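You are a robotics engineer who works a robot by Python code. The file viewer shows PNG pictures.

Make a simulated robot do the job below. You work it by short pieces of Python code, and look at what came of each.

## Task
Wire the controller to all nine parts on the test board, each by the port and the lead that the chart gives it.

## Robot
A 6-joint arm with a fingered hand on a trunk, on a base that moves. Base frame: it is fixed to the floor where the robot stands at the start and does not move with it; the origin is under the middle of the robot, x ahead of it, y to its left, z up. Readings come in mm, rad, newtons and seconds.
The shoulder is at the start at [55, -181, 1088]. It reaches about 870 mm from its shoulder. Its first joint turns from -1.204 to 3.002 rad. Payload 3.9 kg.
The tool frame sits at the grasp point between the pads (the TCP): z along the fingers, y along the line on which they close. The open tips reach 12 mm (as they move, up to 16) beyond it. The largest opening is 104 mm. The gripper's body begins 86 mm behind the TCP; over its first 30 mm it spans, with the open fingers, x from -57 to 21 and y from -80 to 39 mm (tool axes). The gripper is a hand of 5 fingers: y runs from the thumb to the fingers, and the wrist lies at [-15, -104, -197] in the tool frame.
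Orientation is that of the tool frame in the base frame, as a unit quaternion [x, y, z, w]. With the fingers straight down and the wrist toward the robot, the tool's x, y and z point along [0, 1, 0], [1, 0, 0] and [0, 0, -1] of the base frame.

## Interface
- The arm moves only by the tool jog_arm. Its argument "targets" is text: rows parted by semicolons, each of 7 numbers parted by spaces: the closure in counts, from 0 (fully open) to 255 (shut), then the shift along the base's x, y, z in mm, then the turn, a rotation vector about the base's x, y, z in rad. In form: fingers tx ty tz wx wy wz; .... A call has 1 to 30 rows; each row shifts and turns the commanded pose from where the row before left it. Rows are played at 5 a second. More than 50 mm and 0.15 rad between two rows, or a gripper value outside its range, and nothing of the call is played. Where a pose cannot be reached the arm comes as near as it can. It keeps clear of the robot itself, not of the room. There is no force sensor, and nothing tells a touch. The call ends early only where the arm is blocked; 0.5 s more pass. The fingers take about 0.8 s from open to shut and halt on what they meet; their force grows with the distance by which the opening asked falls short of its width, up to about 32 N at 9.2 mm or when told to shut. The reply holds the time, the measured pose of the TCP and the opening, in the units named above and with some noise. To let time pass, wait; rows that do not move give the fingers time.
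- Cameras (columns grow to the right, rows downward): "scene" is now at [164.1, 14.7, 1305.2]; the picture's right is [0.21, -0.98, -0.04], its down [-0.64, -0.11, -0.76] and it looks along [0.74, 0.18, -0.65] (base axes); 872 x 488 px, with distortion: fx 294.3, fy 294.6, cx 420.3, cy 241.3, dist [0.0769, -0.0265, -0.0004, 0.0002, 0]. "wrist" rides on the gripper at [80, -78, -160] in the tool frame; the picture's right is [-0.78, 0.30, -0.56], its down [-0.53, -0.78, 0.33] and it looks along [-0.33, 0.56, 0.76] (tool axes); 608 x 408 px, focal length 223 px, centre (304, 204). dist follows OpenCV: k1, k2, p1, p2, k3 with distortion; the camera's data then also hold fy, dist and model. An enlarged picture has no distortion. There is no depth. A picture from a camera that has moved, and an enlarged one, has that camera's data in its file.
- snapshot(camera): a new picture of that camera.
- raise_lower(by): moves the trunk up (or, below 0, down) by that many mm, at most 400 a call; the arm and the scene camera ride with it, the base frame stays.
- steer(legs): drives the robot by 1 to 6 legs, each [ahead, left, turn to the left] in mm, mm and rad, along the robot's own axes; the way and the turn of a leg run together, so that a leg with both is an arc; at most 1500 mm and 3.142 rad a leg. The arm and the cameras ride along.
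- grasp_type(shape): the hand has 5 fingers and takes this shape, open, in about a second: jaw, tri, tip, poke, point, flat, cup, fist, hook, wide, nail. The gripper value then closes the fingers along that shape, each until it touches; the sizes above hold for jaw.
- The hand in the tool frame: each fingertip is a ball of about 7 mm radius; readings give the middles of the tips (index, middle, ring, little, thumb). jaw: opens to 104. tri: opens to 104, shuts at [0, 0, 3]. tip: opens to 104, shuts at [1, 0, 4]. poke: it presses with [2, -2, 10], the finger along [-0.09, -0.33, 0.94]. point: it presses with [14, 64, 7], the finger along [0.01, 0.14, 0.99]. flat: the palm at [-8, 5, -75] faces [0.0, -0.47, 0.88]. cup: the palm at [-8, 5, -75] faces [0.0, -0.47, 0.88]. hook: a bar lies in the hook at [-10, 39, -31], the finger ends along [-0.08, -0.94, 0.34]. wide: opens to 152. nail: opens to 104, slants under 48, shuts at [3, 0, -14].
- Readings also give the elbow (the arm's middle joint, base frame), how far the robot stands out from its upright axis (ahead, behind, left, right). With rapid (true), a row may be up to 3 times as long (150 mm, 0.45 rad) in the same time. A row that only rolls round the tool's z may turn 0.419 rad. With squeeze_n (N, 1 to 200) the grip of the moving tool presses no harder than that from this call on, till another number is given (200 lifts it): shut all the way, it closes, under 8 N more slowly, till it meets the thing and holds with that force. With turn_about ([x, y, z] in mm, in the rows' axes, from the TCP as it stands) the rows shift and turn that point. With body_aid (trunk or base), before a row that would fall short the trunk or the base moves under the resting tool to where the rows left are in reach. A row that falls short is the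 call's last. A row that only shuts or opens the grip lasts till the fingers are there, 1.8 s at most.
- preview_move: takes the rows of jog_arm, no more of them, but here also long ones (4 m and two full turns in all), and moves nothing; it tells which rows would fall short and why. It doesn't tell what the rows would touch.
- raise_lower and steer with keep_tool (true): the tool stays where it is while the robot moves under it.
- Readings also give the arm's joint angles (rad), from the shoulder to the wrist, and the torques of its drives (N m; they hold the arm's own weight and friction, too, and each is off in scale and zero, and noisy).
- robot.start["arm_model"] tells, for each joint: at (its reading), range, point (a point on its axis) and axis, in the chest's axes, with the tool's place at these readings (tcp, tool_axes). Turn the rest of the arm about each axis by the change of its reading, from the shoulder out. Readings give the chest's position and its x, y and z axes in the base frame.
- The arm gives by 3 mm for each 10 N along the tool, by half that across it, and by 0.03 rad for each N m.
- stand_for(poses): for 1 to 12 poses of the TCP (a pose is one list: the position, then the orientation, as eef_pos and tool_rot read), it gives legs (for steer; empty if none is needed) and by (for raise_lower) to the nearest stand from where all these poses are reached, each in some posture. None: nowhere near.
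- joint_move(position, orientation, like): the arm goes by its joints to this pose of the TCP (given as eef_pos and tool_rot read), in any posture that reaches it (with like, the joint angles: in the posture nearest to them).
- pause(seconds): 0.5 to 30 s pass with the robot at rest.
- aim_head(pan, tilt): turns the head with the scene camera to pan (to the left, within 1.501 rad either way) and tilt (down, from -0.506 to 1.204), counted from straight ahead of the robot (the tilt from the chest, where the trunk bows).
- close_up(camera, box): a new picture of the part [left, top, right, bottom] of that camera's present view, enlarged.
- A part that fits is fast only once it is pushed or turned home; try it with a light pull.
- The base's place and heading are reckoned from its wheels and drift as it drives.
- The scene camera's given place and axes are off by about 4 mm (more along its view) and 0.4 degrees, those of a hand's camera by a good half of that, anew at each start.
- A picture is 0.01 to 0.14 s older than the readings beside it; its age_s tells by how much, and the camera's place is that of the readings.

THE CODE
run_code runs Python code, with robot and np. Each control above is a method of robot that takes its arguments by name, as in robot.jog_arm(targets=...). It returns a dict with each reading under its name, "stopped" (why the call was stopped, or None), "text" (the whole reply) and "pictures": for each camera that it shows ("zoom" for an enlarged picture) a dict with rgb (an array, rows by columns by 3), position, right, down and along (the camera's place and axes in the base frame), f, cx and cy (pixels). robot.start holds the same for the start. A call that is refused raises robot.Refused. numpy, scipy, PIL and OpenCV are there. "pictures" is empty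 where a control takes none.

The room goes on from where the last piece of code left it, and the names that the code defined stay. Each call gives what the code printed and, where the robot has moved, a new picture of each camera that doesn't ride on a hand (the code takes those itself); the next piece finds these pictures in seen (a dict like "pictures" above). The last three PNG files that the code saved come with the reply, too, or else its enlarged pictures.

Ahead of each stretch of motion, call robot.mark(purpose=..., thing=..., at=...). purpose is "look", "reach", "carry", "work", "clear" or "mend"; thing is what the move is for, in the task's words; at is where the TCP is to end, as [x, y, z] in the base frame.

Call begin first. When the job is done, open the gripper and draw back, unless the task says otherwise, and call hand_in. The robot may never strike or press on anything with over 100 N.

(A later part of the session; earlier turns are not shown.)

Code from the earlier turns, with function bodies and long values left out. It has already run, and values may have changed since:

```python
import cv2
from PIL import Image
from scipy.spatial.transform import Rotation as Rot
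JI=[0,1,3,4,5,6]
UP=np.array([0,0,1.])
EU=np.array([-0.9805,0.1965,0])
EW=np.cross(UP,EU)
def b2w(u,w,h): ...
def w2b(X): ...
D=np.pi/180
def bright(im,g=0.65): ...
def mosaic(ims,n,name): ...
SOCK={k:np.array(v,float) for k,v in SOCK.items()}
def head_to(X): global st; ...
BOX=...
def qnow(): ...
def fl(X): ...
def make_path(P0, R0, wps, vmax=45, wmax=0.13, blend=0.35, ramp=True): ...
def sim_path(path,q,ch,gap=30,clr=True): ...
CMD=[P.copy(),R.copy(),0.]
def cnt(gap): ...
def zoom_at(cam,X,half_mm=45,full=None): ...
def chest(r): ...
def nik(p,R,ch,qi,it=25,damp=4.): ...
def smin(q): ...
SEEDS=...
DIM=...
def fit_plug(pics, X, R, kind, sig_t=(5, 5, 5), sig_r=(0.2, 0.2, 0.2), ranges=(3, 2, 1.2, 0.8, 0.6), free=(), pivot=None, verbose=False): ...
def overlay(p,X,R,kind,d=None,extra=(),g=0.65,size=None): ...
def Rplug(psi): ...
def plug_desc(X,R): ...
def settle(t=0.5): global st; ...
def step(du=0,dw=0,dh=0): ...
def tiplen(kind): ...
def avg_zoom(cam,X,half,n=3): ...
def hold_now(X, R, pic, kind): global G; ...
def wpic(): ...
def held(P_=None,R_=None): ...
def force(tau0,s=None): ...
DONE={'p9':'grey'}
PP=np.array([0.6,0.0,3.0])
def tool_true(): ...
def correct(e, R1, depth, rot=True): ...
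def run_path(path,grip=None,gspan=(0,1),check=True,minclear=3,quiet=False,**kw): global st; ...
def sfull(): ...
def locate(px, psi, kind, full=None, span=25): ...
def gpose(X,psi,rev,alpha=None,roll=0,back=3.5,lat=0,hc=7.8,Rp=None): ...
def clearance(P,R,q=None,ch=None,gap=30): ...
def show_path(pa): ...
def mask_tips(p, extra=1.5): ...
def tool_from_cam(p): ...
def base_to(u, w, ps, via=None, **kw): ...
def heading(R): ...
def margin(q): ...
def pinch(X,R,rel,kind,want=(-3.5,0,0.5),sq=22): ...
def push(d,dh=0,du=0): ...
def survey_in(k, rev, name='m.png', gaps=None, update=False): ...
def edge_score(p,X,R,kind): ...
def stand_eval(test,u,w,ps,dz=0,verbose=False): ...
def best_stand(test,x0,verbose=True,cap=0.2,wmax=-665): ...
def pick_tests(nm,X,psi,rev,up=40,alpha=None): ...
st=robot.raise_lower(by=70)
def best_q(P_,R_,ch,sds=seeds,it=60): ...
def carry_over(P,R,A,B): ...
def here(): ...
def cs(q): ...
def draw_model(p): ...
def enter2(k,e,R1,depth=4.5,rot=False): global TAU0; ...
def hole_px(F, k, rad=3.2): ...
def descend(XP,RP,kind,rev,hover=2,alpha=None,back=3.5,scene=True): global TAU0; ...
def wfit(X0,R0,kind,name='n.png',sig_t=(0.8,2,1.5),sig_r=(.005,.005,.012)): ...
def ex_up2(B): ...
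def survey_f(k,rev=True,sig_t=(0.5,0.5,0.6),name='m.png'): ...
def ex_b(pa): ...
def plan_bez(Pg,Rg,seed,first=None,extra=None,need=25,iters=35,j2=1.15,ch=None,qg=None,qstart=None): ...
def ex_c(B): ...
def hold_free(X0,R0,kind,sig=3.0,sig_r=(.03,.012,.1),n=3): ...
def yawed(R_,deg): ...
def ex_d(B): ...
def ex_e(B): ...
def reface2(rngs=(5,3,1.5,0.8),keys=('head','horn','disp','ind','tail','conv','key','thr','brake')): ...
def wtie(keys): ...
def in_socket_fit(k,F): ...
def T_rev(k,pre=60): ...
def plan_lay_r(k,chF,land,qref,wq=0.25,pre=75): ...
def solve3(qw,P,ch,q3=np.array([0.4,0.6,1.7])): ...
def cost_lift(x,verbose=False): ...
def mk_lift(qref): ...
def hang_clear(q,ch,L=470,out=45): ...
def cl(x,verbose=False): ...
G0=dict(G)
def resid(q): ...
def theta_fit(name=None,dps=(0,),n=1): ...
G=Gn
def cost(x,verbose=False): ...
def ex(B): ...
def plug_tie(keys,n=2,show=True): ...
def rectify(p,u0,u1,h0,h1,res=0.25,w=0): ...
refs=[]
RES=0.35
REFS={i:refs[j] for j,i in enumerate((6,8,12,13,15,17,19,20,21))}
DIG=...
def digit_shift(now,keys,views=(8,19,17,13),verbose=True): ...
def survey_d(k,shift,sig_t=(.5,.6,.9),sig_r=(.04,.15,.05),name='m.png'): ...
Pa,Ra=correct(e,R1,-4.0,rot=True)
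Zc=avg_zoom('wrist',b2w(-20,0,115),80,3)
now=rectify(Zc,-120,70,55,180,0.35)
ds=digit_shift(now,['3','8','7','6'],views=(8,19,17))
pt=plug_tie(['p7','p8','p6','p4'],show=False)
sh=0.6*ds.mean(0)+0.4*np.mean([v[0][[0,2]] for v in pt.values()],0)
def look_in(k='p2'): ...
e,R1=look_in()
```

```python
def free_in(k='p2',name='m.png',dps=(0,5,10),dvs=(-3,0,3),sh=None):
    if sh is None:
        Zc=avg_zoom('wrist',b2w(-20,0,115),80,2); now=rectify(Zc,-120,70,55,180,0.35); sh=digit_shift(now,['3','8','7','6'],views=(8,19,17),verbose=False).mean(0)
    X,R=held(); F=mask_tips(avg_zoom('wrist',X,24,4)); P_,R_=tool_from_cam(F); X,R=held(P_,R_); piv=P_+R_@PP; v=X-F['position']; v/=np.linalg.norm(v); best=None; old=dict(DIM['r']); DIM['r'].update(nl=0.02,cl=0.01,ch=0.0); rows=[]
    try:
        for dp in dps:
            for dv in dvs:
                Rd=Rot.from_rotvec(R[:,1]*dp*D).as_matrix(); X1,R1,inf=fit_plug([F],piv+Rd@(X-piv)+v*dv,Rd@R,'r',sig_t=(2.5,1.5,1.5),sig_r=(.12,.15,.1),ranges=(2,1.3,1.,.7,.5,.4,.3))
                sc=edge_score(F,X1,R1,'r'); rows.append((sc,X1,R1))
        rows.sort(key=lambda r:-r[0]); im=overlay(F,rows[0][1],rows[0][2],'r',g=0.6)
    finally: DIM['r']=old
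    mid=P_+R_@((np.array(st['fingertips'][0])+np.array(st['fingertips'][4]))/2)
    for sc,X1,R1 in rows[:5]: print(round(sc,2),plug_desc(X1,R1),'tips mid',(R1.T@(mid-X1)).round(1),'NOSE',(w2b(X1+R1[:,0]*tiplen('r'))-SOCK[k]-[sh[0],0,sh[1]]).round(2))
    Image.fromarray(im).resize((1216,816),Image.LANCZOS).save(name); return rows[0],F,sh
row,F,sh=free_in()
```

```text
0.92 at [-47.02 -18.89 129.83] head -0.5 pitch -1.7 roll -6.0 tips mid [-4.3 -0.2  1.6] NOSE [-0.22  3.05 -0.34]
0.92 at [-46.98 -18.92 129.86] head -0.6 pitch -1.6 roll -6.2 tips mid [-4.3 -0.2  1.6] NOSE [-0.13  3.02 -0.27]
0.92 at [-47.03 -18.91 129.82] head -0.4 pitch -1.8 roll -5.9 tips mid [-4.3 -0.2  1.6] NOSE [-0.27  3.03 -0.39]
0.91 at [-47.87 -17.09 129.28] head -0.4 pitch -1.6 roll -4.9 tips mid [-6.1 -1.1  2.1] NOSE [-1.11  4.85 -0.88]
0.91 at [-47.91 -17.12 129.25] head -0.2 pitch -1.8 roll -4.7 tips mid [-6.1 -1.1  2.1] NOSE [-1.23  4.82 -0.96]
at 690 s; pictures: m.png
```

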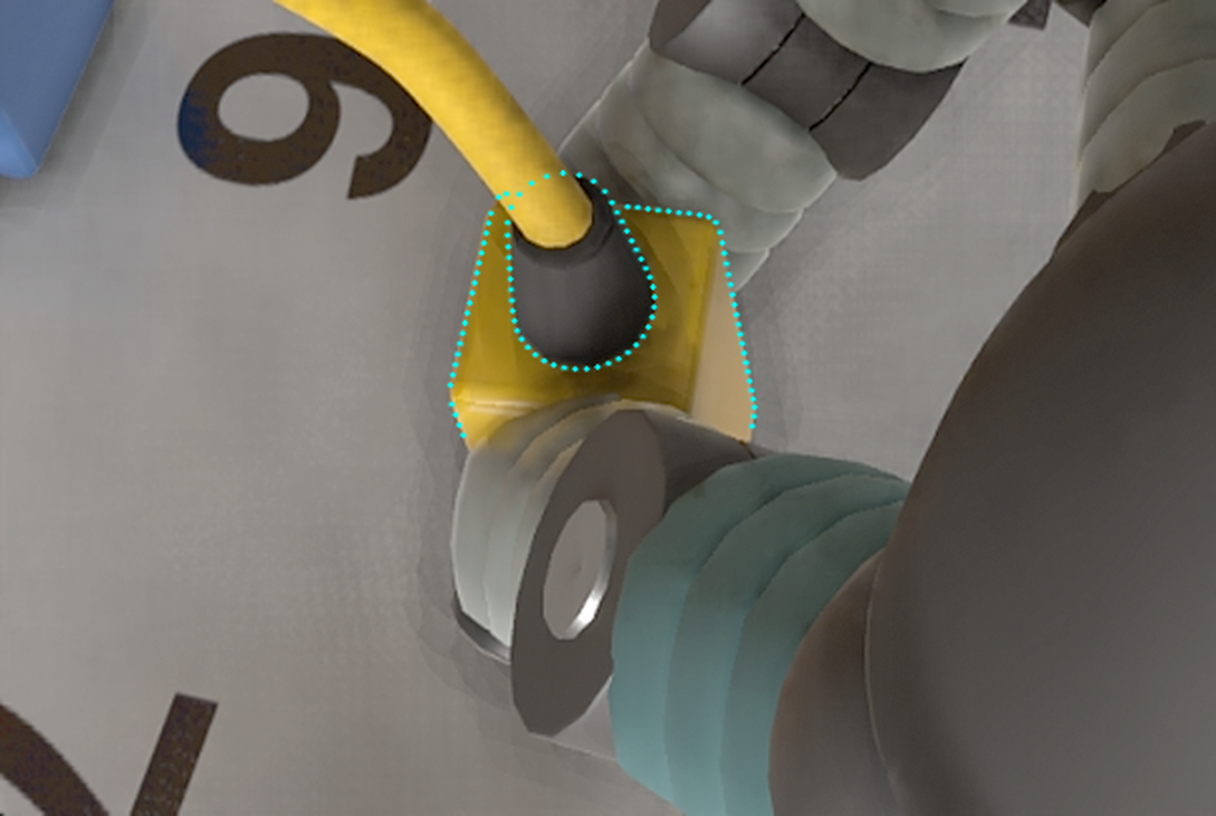

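```python
robot.mark(purpose='work',thing='yellow plug into port 2',at=fl(CMD[0]+EW*12))
F_=push(12,-1.5,0.3)
row,F,sh=free_in(dps=(0,-4,4),dvs=(-3,-1,1))
```

```text
settled [-46.7 -20.  133.2] err [ 2.2 -9.9  0.9] [11. -4.  2.] gap 9.5 [1.9, 9.6, 3.5] [1.5, -10.2, 1.9]
force [ 0.6 12.4 -1.5]
0.94 at [-47.47 -13.92 129.33] head -1.2 pitch 0.7 roll -0.6 tips mid [-3.9  0.2  1. ] NOSE [0.35 8.02 0.38]
0.94 at [-48.09 -12.93 128.97] head -0.7 pitch 0.6 roll -0.2 tips mid [-4.9 -0.4  1.3] NOSE [-0.45  9.02 -0.01]
0.94 at [-48.06 -12.97 128.99] head -0.8 pitch 0.6 roll -0.2 tips mid [-4.8 -0.4  1.3] NOSE [-0.39  8.97  0.02]
0.93 at [-47.92 -12.97 129.06] head -1.2 pitch 0.9 roll -0.4 tips mid [-4.8 -0.3  1.3] NOSE [-0.08  8.97  0.2 ]
0.91 at [-46.63 -15.02 129.83] head -2.7 pitch 1.4 roll -1.0 tips mid [-2.8  1.   0.5] NOSE [1.78 6.9  1.15]
at 692 s; pictures: scene, m.png
```

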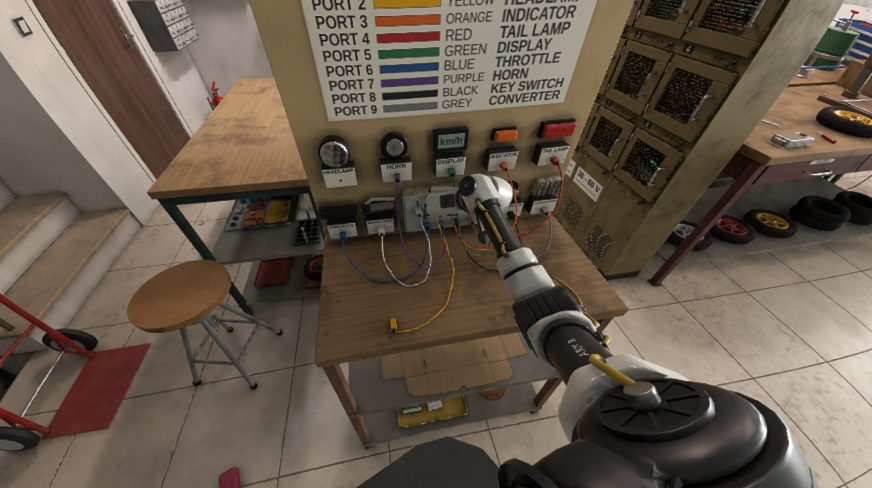

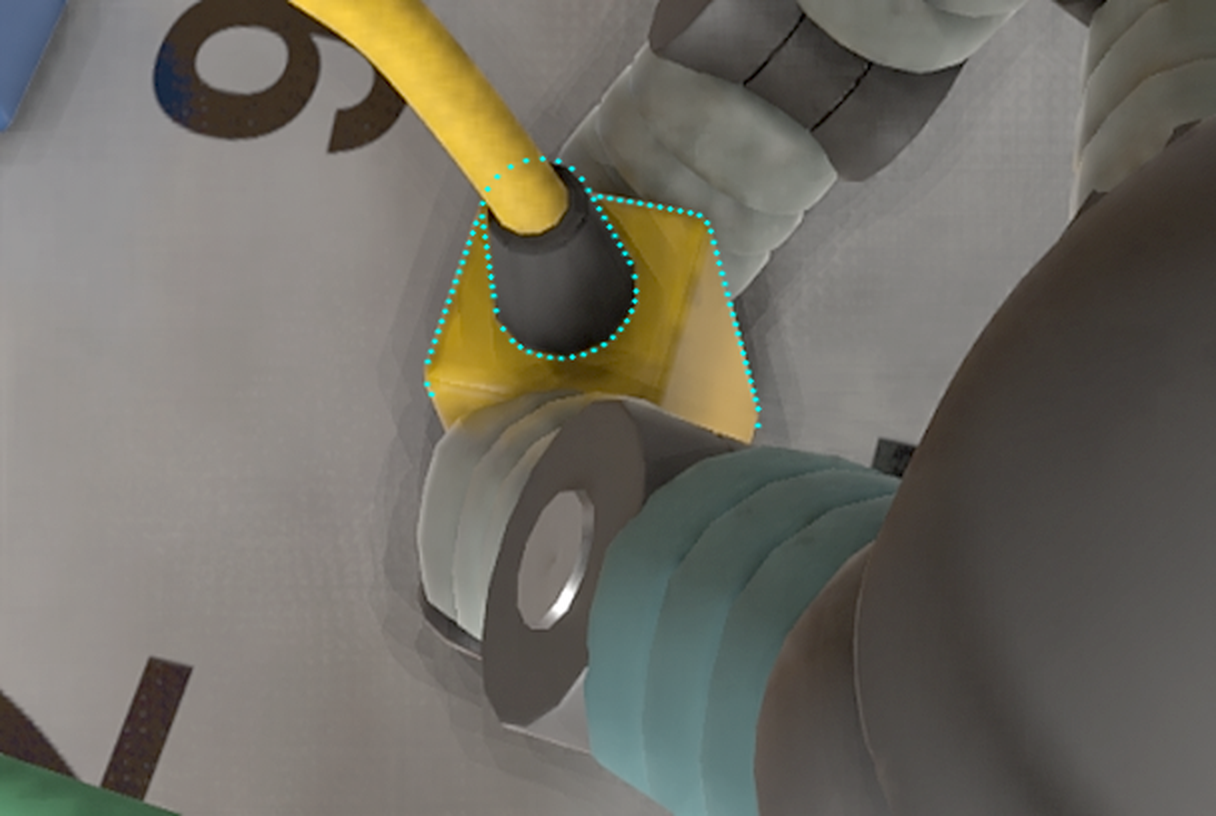

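```python
hold_now(row[1],row[2],F,'r')
robot.mark(purpose='work',thing='yellow plug in port 2, pressed home and tried with a light pull',at=fl(CMD[0]))
F_=push(2.5,0,0); rowA,FA,shA=free_in(dps=(0,),dvs=(-1,1),name='n.png')
F_=push(-(F_[1]+3.5)/1.6,1.2,-0.3); rowB,FB,shB=free_in(dps=(0,),dvs=(-1,1))
```

```text
settled [-48.  -19.5 133.7] err [  0.9 -11.9   1.4] [16. -5.  2.] gap 9.8 [1.9, 9.6, 3.5] [1.5, -10.2, 1.9]
force [ 0.9 17.9 -2.3]
0.94 at [-47.76 -13.38 128.19] head -0.3 pitch 0.4 roll -0.3 tips mid [-3.2  0.3  1. ] NOSE [0.04 8.57 0.12]
0.94 at [-48.3  -12.39 127.86] head -0.1 pitch 0.5 roll 0.1 tips mid [-4.1 -0.2  1.3] NOSE [-0.59  9.56 -0.2 ]
settled [-46.9 -20.5 132.8] err [ 2.3  0.4 -0.7] [ 8. -3. -3.] gap 9.6 [1.2, 10.2, 3.1] [0.4, -10.4, 2.5]
force [-0.1 -4.6  1.4]
0.92 at [-46.96 -14.04 129.47] head -0.2 pitch 0.2 roll -0.6 tips mid [-5.2  0.1  1. ] NOSE [0.08 7.91 0.32]
0.91 at [-46.34 -15.25 129.84] head -0.3 pitch 0.1 roll -1.0 tips mid [-4.   0.7  0.6] NOSE [0.74 6.7  0.66]
at 695 s; pictures: scene, n.png, m.png
```

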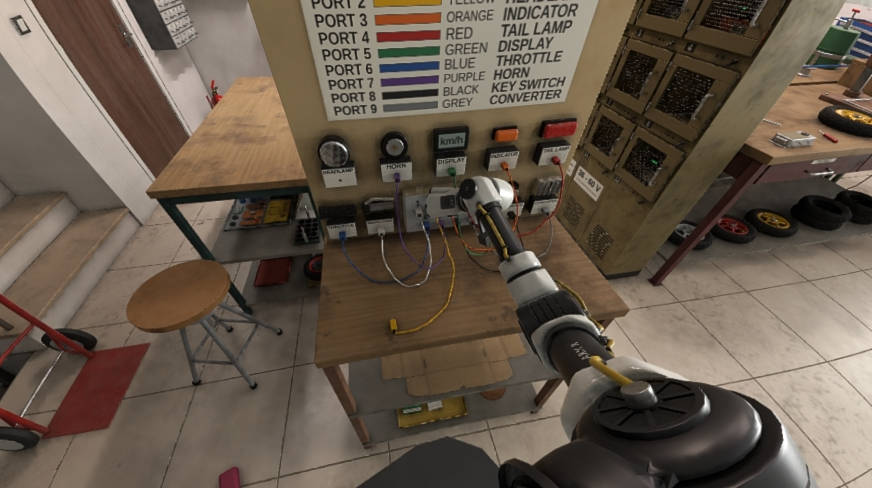

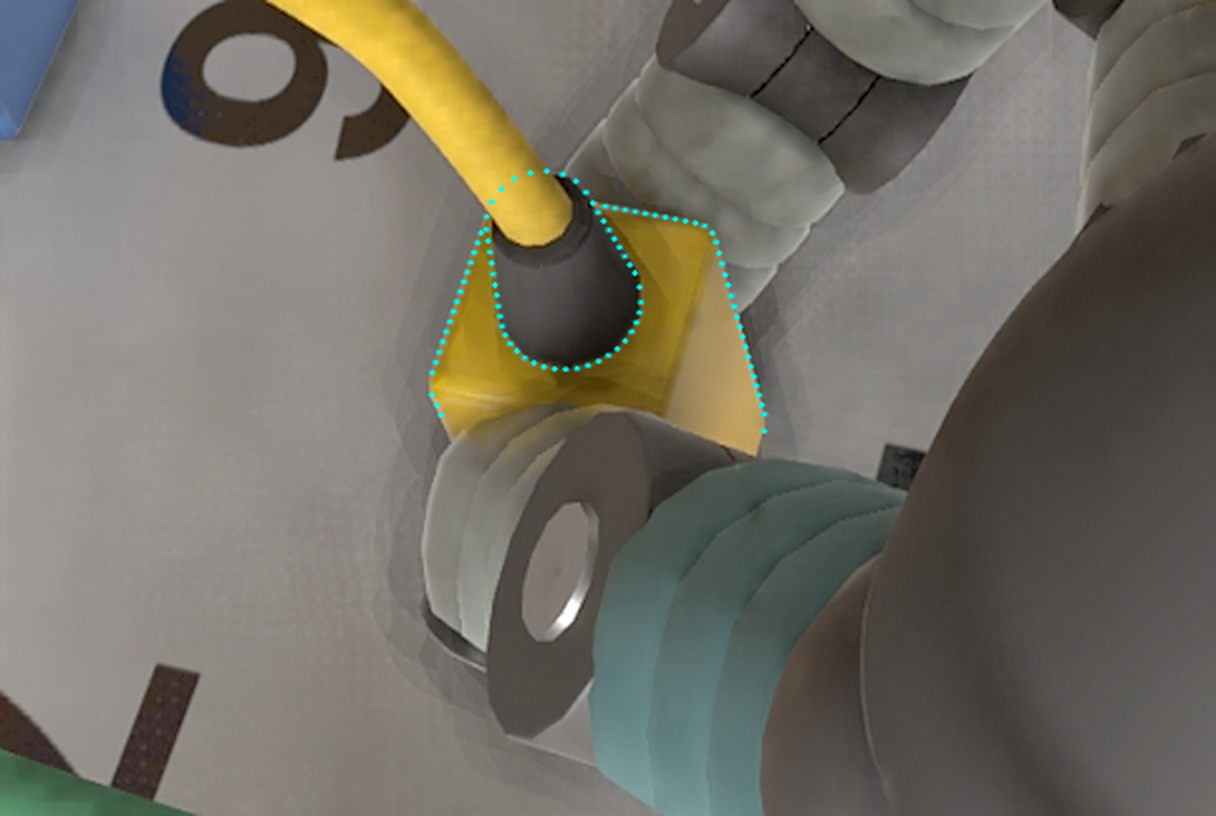

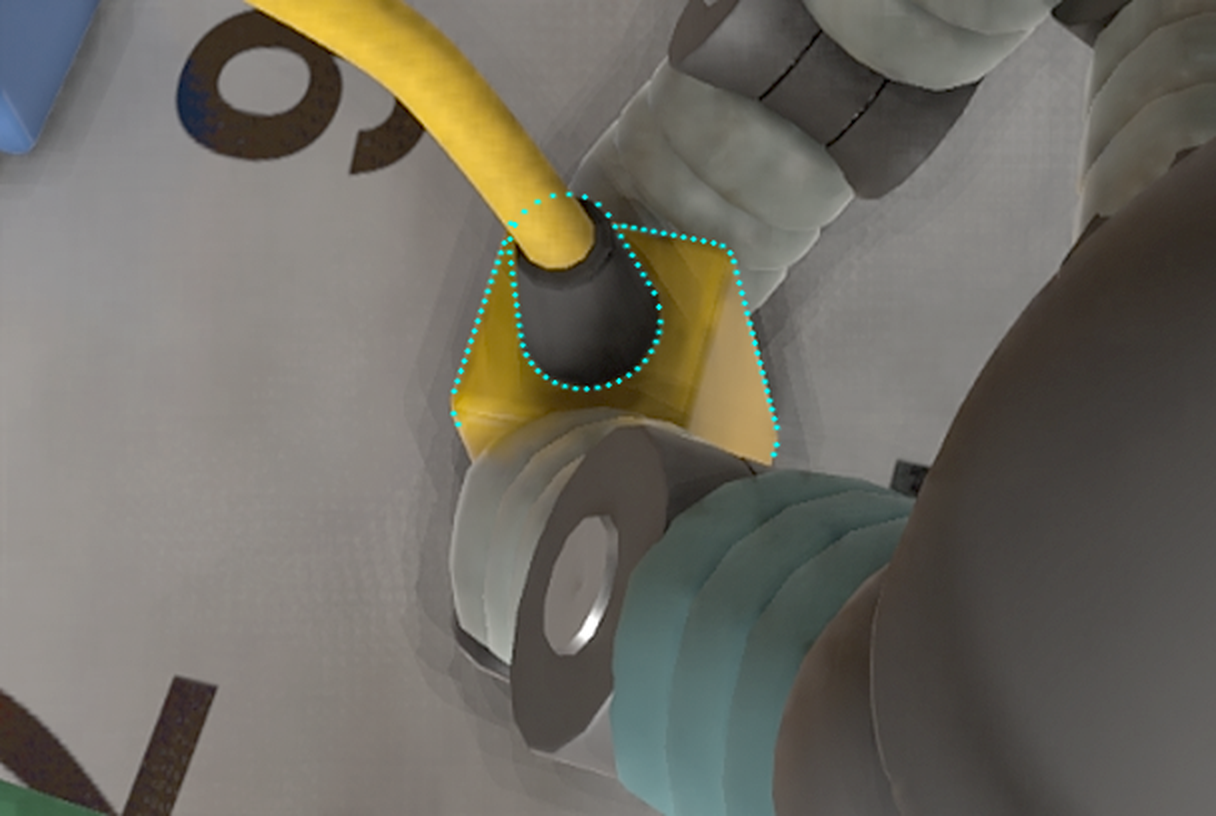

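```python
full=sfull(); XP,RP,im=locate((393,324),0,'r',full)
z=zoom_at('scene',XP+EU*60,130,full); mosaic([im,z['rgb']],2,'m.png')
psi=heading(RP); Gn=G; G=G0
t={**pick_tests('r',XP,psi,True),**T_rev('head',45)}; stand_eval(t,*here(),0,True); x=best_stand(t,(*here(),0))
for k_,(pr,sd) in t.items():
    q_,e_=nik(*pr,chest(st),np.array(SEEDS[sd]),80); print(k_,q_.round(2),round(e_,2),round(smin(q_)),round(margin(q_),2))
print(best_q(*t['r'][0],chest(st)))
G=Gn
```

```text
located at [-210.83 -296.42    8.1 ] head 0.7 pitch -0.0 roll 0.0 0.65
{'r': -0.0, 'rup': -0.02, 'headin': 0.4, 'headpre': 0.35}
[-248. -763.   25.    0.]
{'r': 0.2, 'rup': 0.22, 'headin': 0.57, 'headpre': 0.53}
r [-0.22 -0.07  2.09  0.44 -1.   -1.66] 0.01 81 0.0
rup [-0.2  -0.08  2.2   0.4  -1.12 -1.6 ] 0.0 75 -0.01
headin [ 0.95 -0.    1.15  0.44 -1.2  -1.5 ] 0.02 94 0.4
headpre [ 0.8  -0.05  1.5   0.36 -1.37 -1.42] 0.01 104 0.35
(np.float64(0.0014955104616051831), array([-0.222, -0.069,  2.09 ,  0.444, -0.999, -1.655]))
at 695 s; pictures: m.png
```

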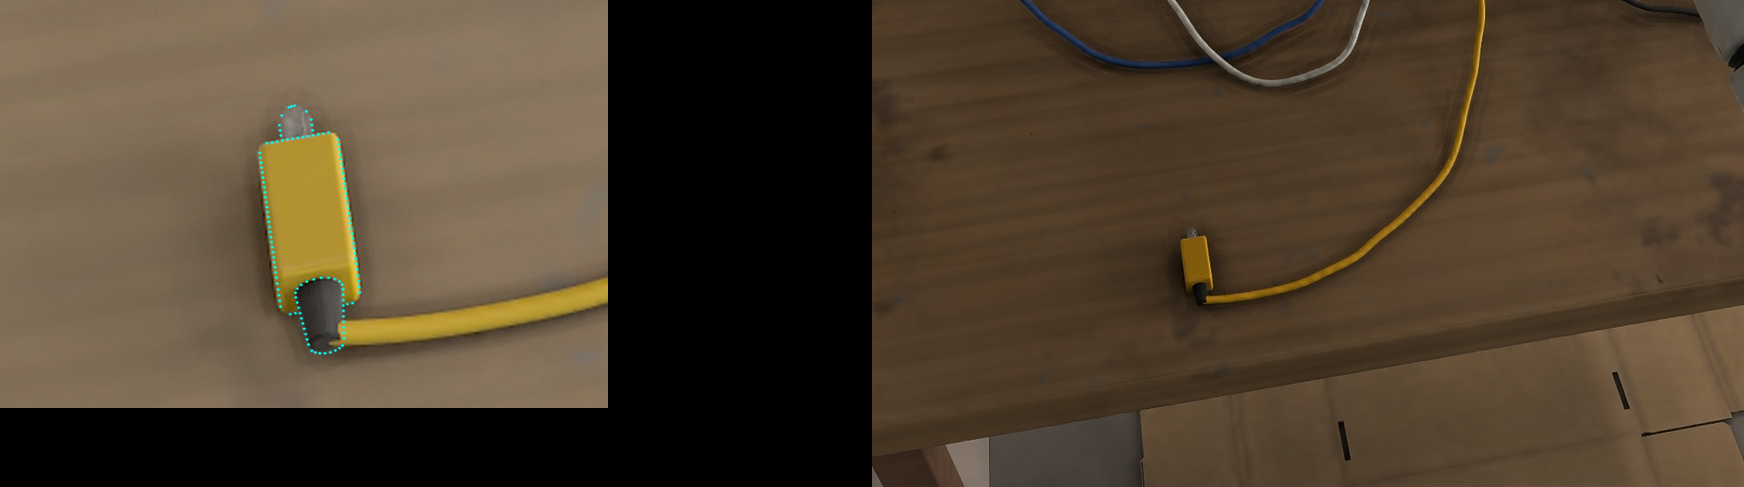

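```python
ims=[bright(avg_zoom('scene',XP-EW*18+EU*8,24,2)['rgb'],0.7)]
for k in ('thr','brake','horn','p1','p6'): ims.append(bright(zoom_at('scene',b2w(*SOCK[k])-EW*35-UP*8,40,full)['rgb'],0.7))
W=wpic()
for k in ('thr','brake','horn'): ims.append(bright(zoom_at('wrist',b2w(*SOCK[k])-EW*35,45,W)['rgb'],0.7))
mosaic(ims,3,'m.png')
```

```text
at 695 s; pictures: none, as the robot has not moved
```

```python
mosaic([cv2.resize(i,(608,408),interpolation=cv2.INTER_AREA) for i in ims],3,'m.png')
```

```text
at 695 s; pictures: m.png
```

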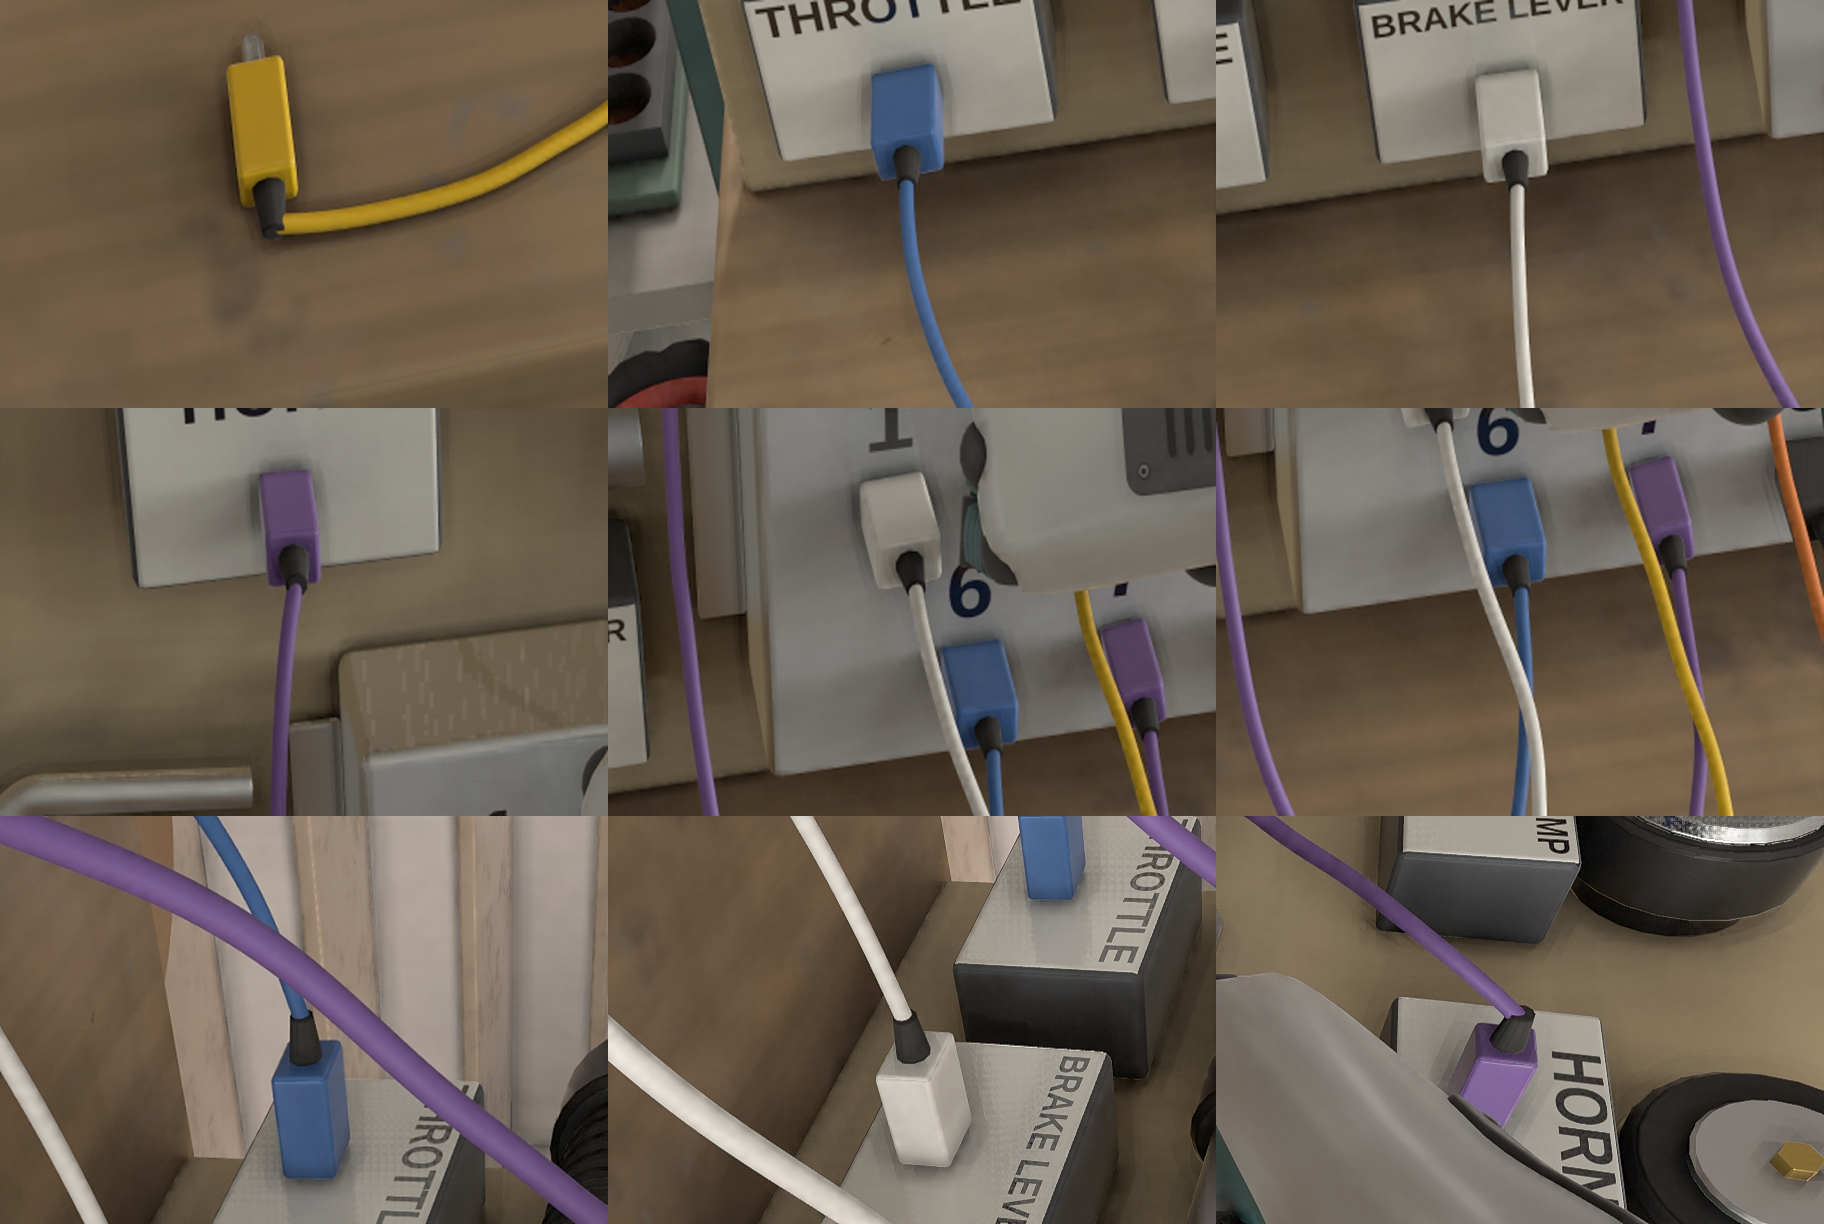

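```python
G_p2=G; G=G0
for S_ in [(-250,-765,25),(-262,-765,26),(-275,-770,27),(-262,-750,27)]: stand_eval(t,*S_,0,True)
G=G_p2
c=SOCK['p2']; chF=chest(st)
SH2=(-262,-765,26)
Pg,Rg=gpose(XP,heading(RP),True,back=4.0,Rp=RP)
Ph,Rh_=carry_over(Pg+UP*120+EU*30+EW*25,Rg,SH2,here()); print(w2b(Ph).round())
first=[(step(0,1.5,0),CMD[1])]*3
tail=make_path(step(0,1.5,0),CMD[1],[(step(-2,-42,10),CMD[1]),(step(-20,-125,25),CMD[1]),(Ph,Rh_)],vmax=34,blend=0.45)
pa=first+tail; show_path(pa)
for P_,R_ in pa[3:9]: print(w2b(P_).round(),[(round(c_[0]),)+c_[1:] for c_ in clearance(P_,R_,None,None,22)[:3]])
```

```text
{'r': 0.22, 'rup': 0.24, 'headin': 0.58, 'headpre': 0.54}
{'r': 0.3, 'rup': 0.24, 'headin': 0.64, 'headpre': 0.59}
{'r': 0.36, 'rup': 0.25, 'headin': 0.68, 'headpre': 0.62}
{'r': 0.29, 'rup': 0.2, 'headin': 0.66, 'headpre': 0.58}
[ -89. -290.  132.]
ok True n 14 dq 0.16 margin 0.12 (8.257371199825286, 'itip', 'pl_p1') smin 39 j2max 0.78
[[ -49.  -49.  -51.  -62.  -73.  -81.  -88.]
 [ -19.  -19.  -55. -113. -172. -231. -280.]
 [ 134.  134.  142.  153.  153.  143.  134.]
 [  23.   23.   21.   10.   -3.  -17.  -28.]
 [-195. -195. -230. -289. -348. -409. -459.]
 [ 179.  179.  187.  198.  200.  191.  184.]]
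[-50. -31. 136.] [(12, 'itip', 'pl_p1'), (16, 'ttip', 'pl_p3'), (16, 'mid', 'pl_p1')]
[-51. -55. 142.] [(17, 'itip', 'pl_p1'), (22, 'ttip', 'pl_p3'), (30, 'mid', 'pl_p1')]
[-56. -84. 147.] [(40, 'itip', 'pl_p1'), (48, 'ttip', 'pl_p3'), (56, 'mid', 'pl_p1')]
[ -62. -113.  153.] [(68, 'itip', 'pl_p1'), (77, 'ttip', 'pl_p3'), (80, 'ttip', 'pl_p1')]
[ -68. -143.  155.] [(97, 'itip', 'pl_p1'), (105, 'ttip', 'pl_p1'), (106, 'ttip', 'pl_p3')]
[ -73. -172.  153.] [(126, 'itip', 'pl_p1'), (131, 'ttip', 'pl_p1'), (135, 'ttip', 'pl_p3')]
at 695 s; pictures: none, as the robot has not moved
```

```python
gc=cnt(DIM['r']['W']); g1=cnt(DIM['r']['W']+9); g2=cnt(DIM['r']['W']+15)
robot.mark(purpose='clear',thing='yellow plug in port 2',at=fl(Ph))
run_path(pa,grip=[gc+14,gc-8,g1,g1,g1,g1]+[g2]*(len(pa)-6),check=False); 
DONE['p2']='yellow'; BOX['pl_p2']=((c[0]-9,c[0]+9),(c[1]-37,c[1]),(c[2]-7,c[2]+7))
robot.mark(purpose='reach',thing='other plug of the yellow lead',at=fl(Pg))
base_to(SH2[0],SH2[1],SH2[2]*D)
head_to(b2w(-220,-130,110)); print(reface2(rngs=(5,3,1.5,0.8),keys=('head','horn','disp','ind','tail','thr','brake')))
full=sfull(); Image.fromarray(draw_model(full)).resize((1744,976),Image.LANCZOS).save('a.png')
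W=wpic(); F=zoom_at('wrist',b2w(-210.8,-296.4,8.1),40,W); z=zoom_at('scene',b2w(*SOCK['p2'])-EW*15,45,full); mosaic([F['rgb'],z['rgb']],2,'m.png')
```

```text
t 699.2 q [-0.41  0.74  2.39  0.5  -0.82 -0.83]
steer [[11.97 30.61  0.12]] None False [-264.889 -767.832    0.456]
settled [-179.3 -279.8  130.3] err [ 5.4  0.1 -1.4] [11. -0. -2.] gap 25.0 [0.0, 21.1, 5.2] [0.1, -22.0, 2.5]
faces {'head': 68, 'horn': 59, 'disp': 62, 'ind': 63, 'tail': 63, 'thr': 63, 'brake': 66} inliers 443 / 444 m [0.9 0.1 0.5] [ 0.1 -0.4  1.8]
robot [-264.  -767.8   26.2]
443
at 702 s; pictures: scene, a.png, m.png
```

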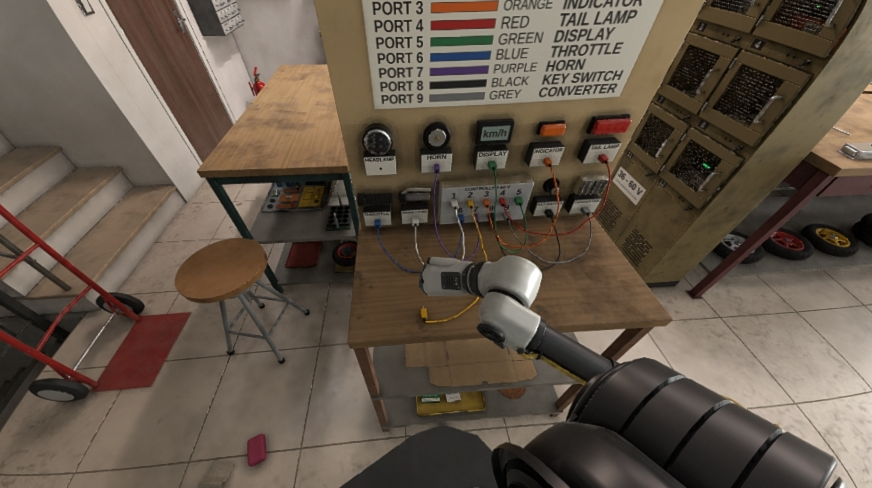

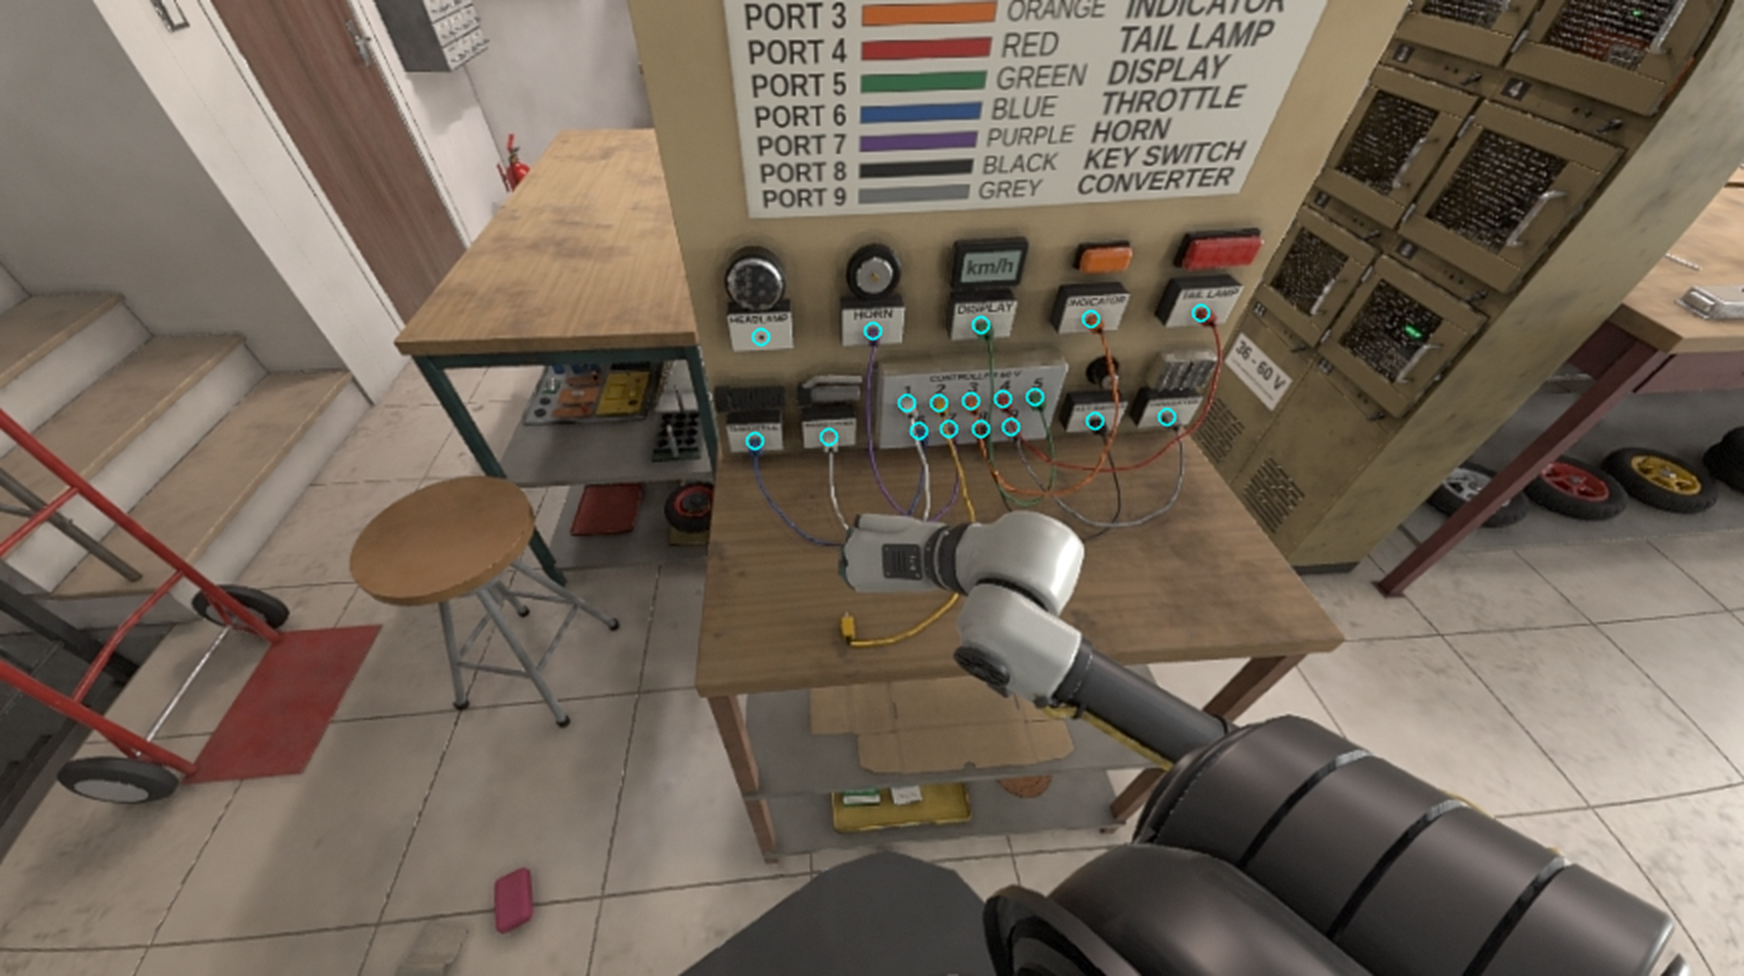

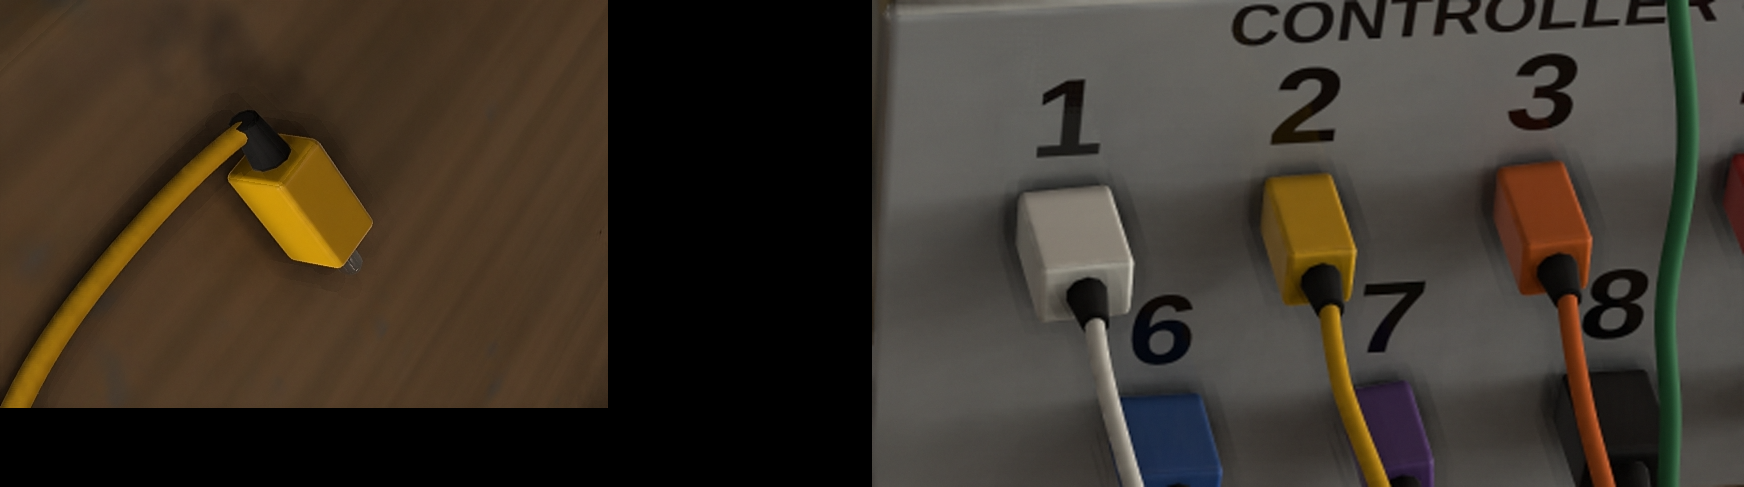

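```python
X0=b2w(-210.8,-296.4,8.1)
Fw=avg_zoom('wrist',X0,36,2); Fs=avg_zoom('scene',X0,36,2)
for pics in ([Fs],[Fw]):
    X,R,inf=fit_plug(pics,X0,Rplug(0.7*D),'r',sig_t=(6,6,0.1),sig_r=(.005,.005,.2),ranges=(5,3,2,1.3,1,.6,.5)); print(plug_desc(X,R),inf['inl'])
XP,RP=X,R
Pg,Rg=gpose(XP,heading(RP),True,back=4.0,Rp=RP); hover=4
pa=make_path(CMD[0],CMD[1],[(Pg+UP*45,Rg),(Pg+UP*(hover+9),Rg)],vmax=32,blend=0.45)+[(Pg+UP*(hover+3),Rg),(Pg+UP*hover,Rg)]
s=sim_path(pa,qnow(),chest(st)); print(s['ok'],s['margin'],s['clear'])
if s['ok'] and inf['inl'][0]>0.6 and np.linalg.norm(X-X0)<8:
    robot.mark(purpose='reach',thing='other plug of the yellow lead',at=fl(Pg))
    run_path(pa,grip=cnt(DIM['r']['W']+17),gspan=(0,0.5)); settle(); TAU0=np.array(st['joint torques'])[JI]
    X,R,rel,inl=wfit(XP,RP,'r',name='n.png',sig_t=(3,3,0.6),sig_r=(.005,.005,.06))
```

```text
at [-210.43 -296.55    8.1 ] head 0.2 pitch -0.0 roll -0.1 [0.7]
at [-210.94 -297.01    8.09] head 0.8 pitch -0.1 roll 0.0 [0.82]
True 0.1242700000000001 (22.819343296557214, 'pip', 'table')
sim True 8 margin 0.12 dq 0.14 smin 38 clear 23 ('pip', 'table') q [-0.38  0.23  2.17  0.48 -0.81 -1.37]
t 705.0 q [-0.39  0.28  2.16  0.5  -0.79 -1.35]
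settled [-204.9 -302.5   13.9] err [ 5.9  0.3 -1.8] [10. -1.  1.] gap 26.5 [0.1, 21.6, 4.5] [-0.1, -23.7, 3.2]
at [-211.74 -296.6     8.4 ] head 0.9 pitch -0.1 roll 0.0 [0.76] pinch [-3.1 -4.5  3.9]
at 705 s; pictures: scene, n.png
```

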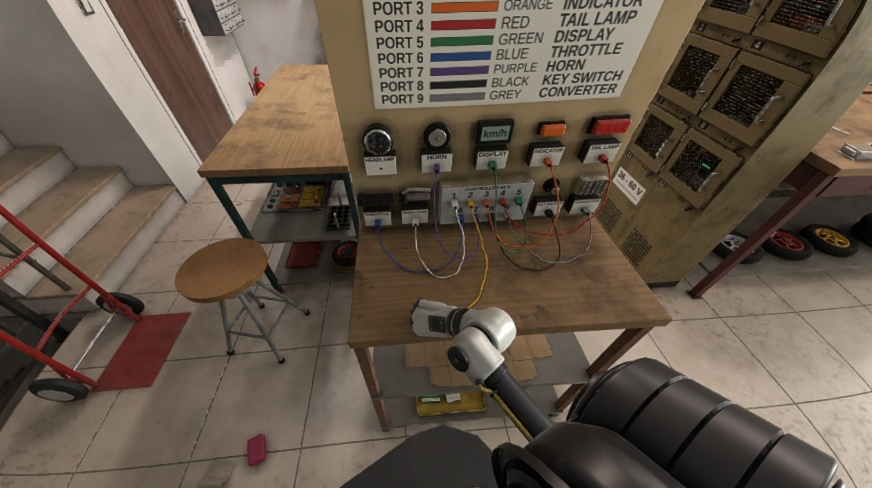

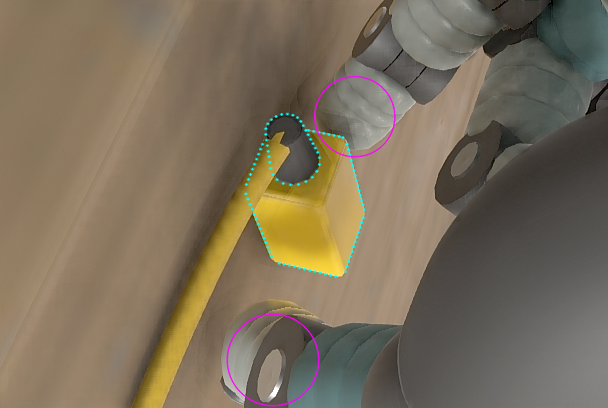

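```python
robot.mark(purpose='reach',thing='other plug of the yellow lead',at=fl(CMD[0]-UP*3.4-EU*4.5))
pinch(X,R,rel,'r',want=(-3.5,0,0.4),sq=24); print(force(TAU0))
def hold_lat(X,R,name='m.png'):
    P_,R_=tool_true(); Xq=X+R[:,1]*(R[:,1]@(P_+R_@PP-X))
    F,out=hold_free(Xq,R,'r'); P_,R_=tool_from_cam(F); X1,R1=out[1]; v=X1-F['position']; v/=np.linalg.norm(v)
    mid=P_+R_@((np.array(st['fingertips'][0])+np.array(st['fingertips'][4]))/2)
    lam=(R1[:,1]@(mid-X1))/(R1[:,1]@v); X1=X1+v*lam*0.8; print('lam',lam)
    X1,R1,inf=fit_plug([F],X1,R1,'r',sig_t=(2.5,0.25,1.5),sig_r=(.03,.03,.05),ranges=(1.5,1,.7,.5,.4,.3))
    hold_now(X1,R1,F,'r'); print(plug_desc(X1,R1),inf['inl'],(G['R'].T@(PP-G['X'])).round(1),(Rot.from_matrix(G0['R'].T@G['R']).as_rotvec()/D).round(1))
    Image.fromarray(overlay(F,X1,R1,'r',g=0.6)).resize((1216,816),Image.LANCZOS).save(name)
hold_lat(X,R)
```

```text
settled [-210.8 -303.5   10.3] err [ 4.6 -0.2 -1.9] [10. -3.  2.] gap 16.7 [1.9, 11.0, 1.7] [-0.2, -12.0, 1.4]
[-0.1  0.3 -2.1]
-2.5 at [-208.48 -297.21    8.73] head 1.0 pitch -0.2 roll 0.1 [0.65] tips mid [-3.6  0.4  0.9]
0 at [-209.26 -295.83    8.28] head 1.0 pitch -0.1 roll 0.3 [0.65] tips mid [-5.  -0.4  1.3]
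2.5 at [-209.8  -294.89    7.96] head 1.1 pitch -0.1 roll 0.5 [0.66] tips mid [-5.9 -0.9  1.7]
lam -1.007011732957611
at [-208.95 -296.41    8.45] head 1.0 pitch -0.2 roll 0.5 [0.64] [-3.2  0.4  0.3] [0.8 0.1 1.3]
at 708 s; pictures: scene, m.png
```

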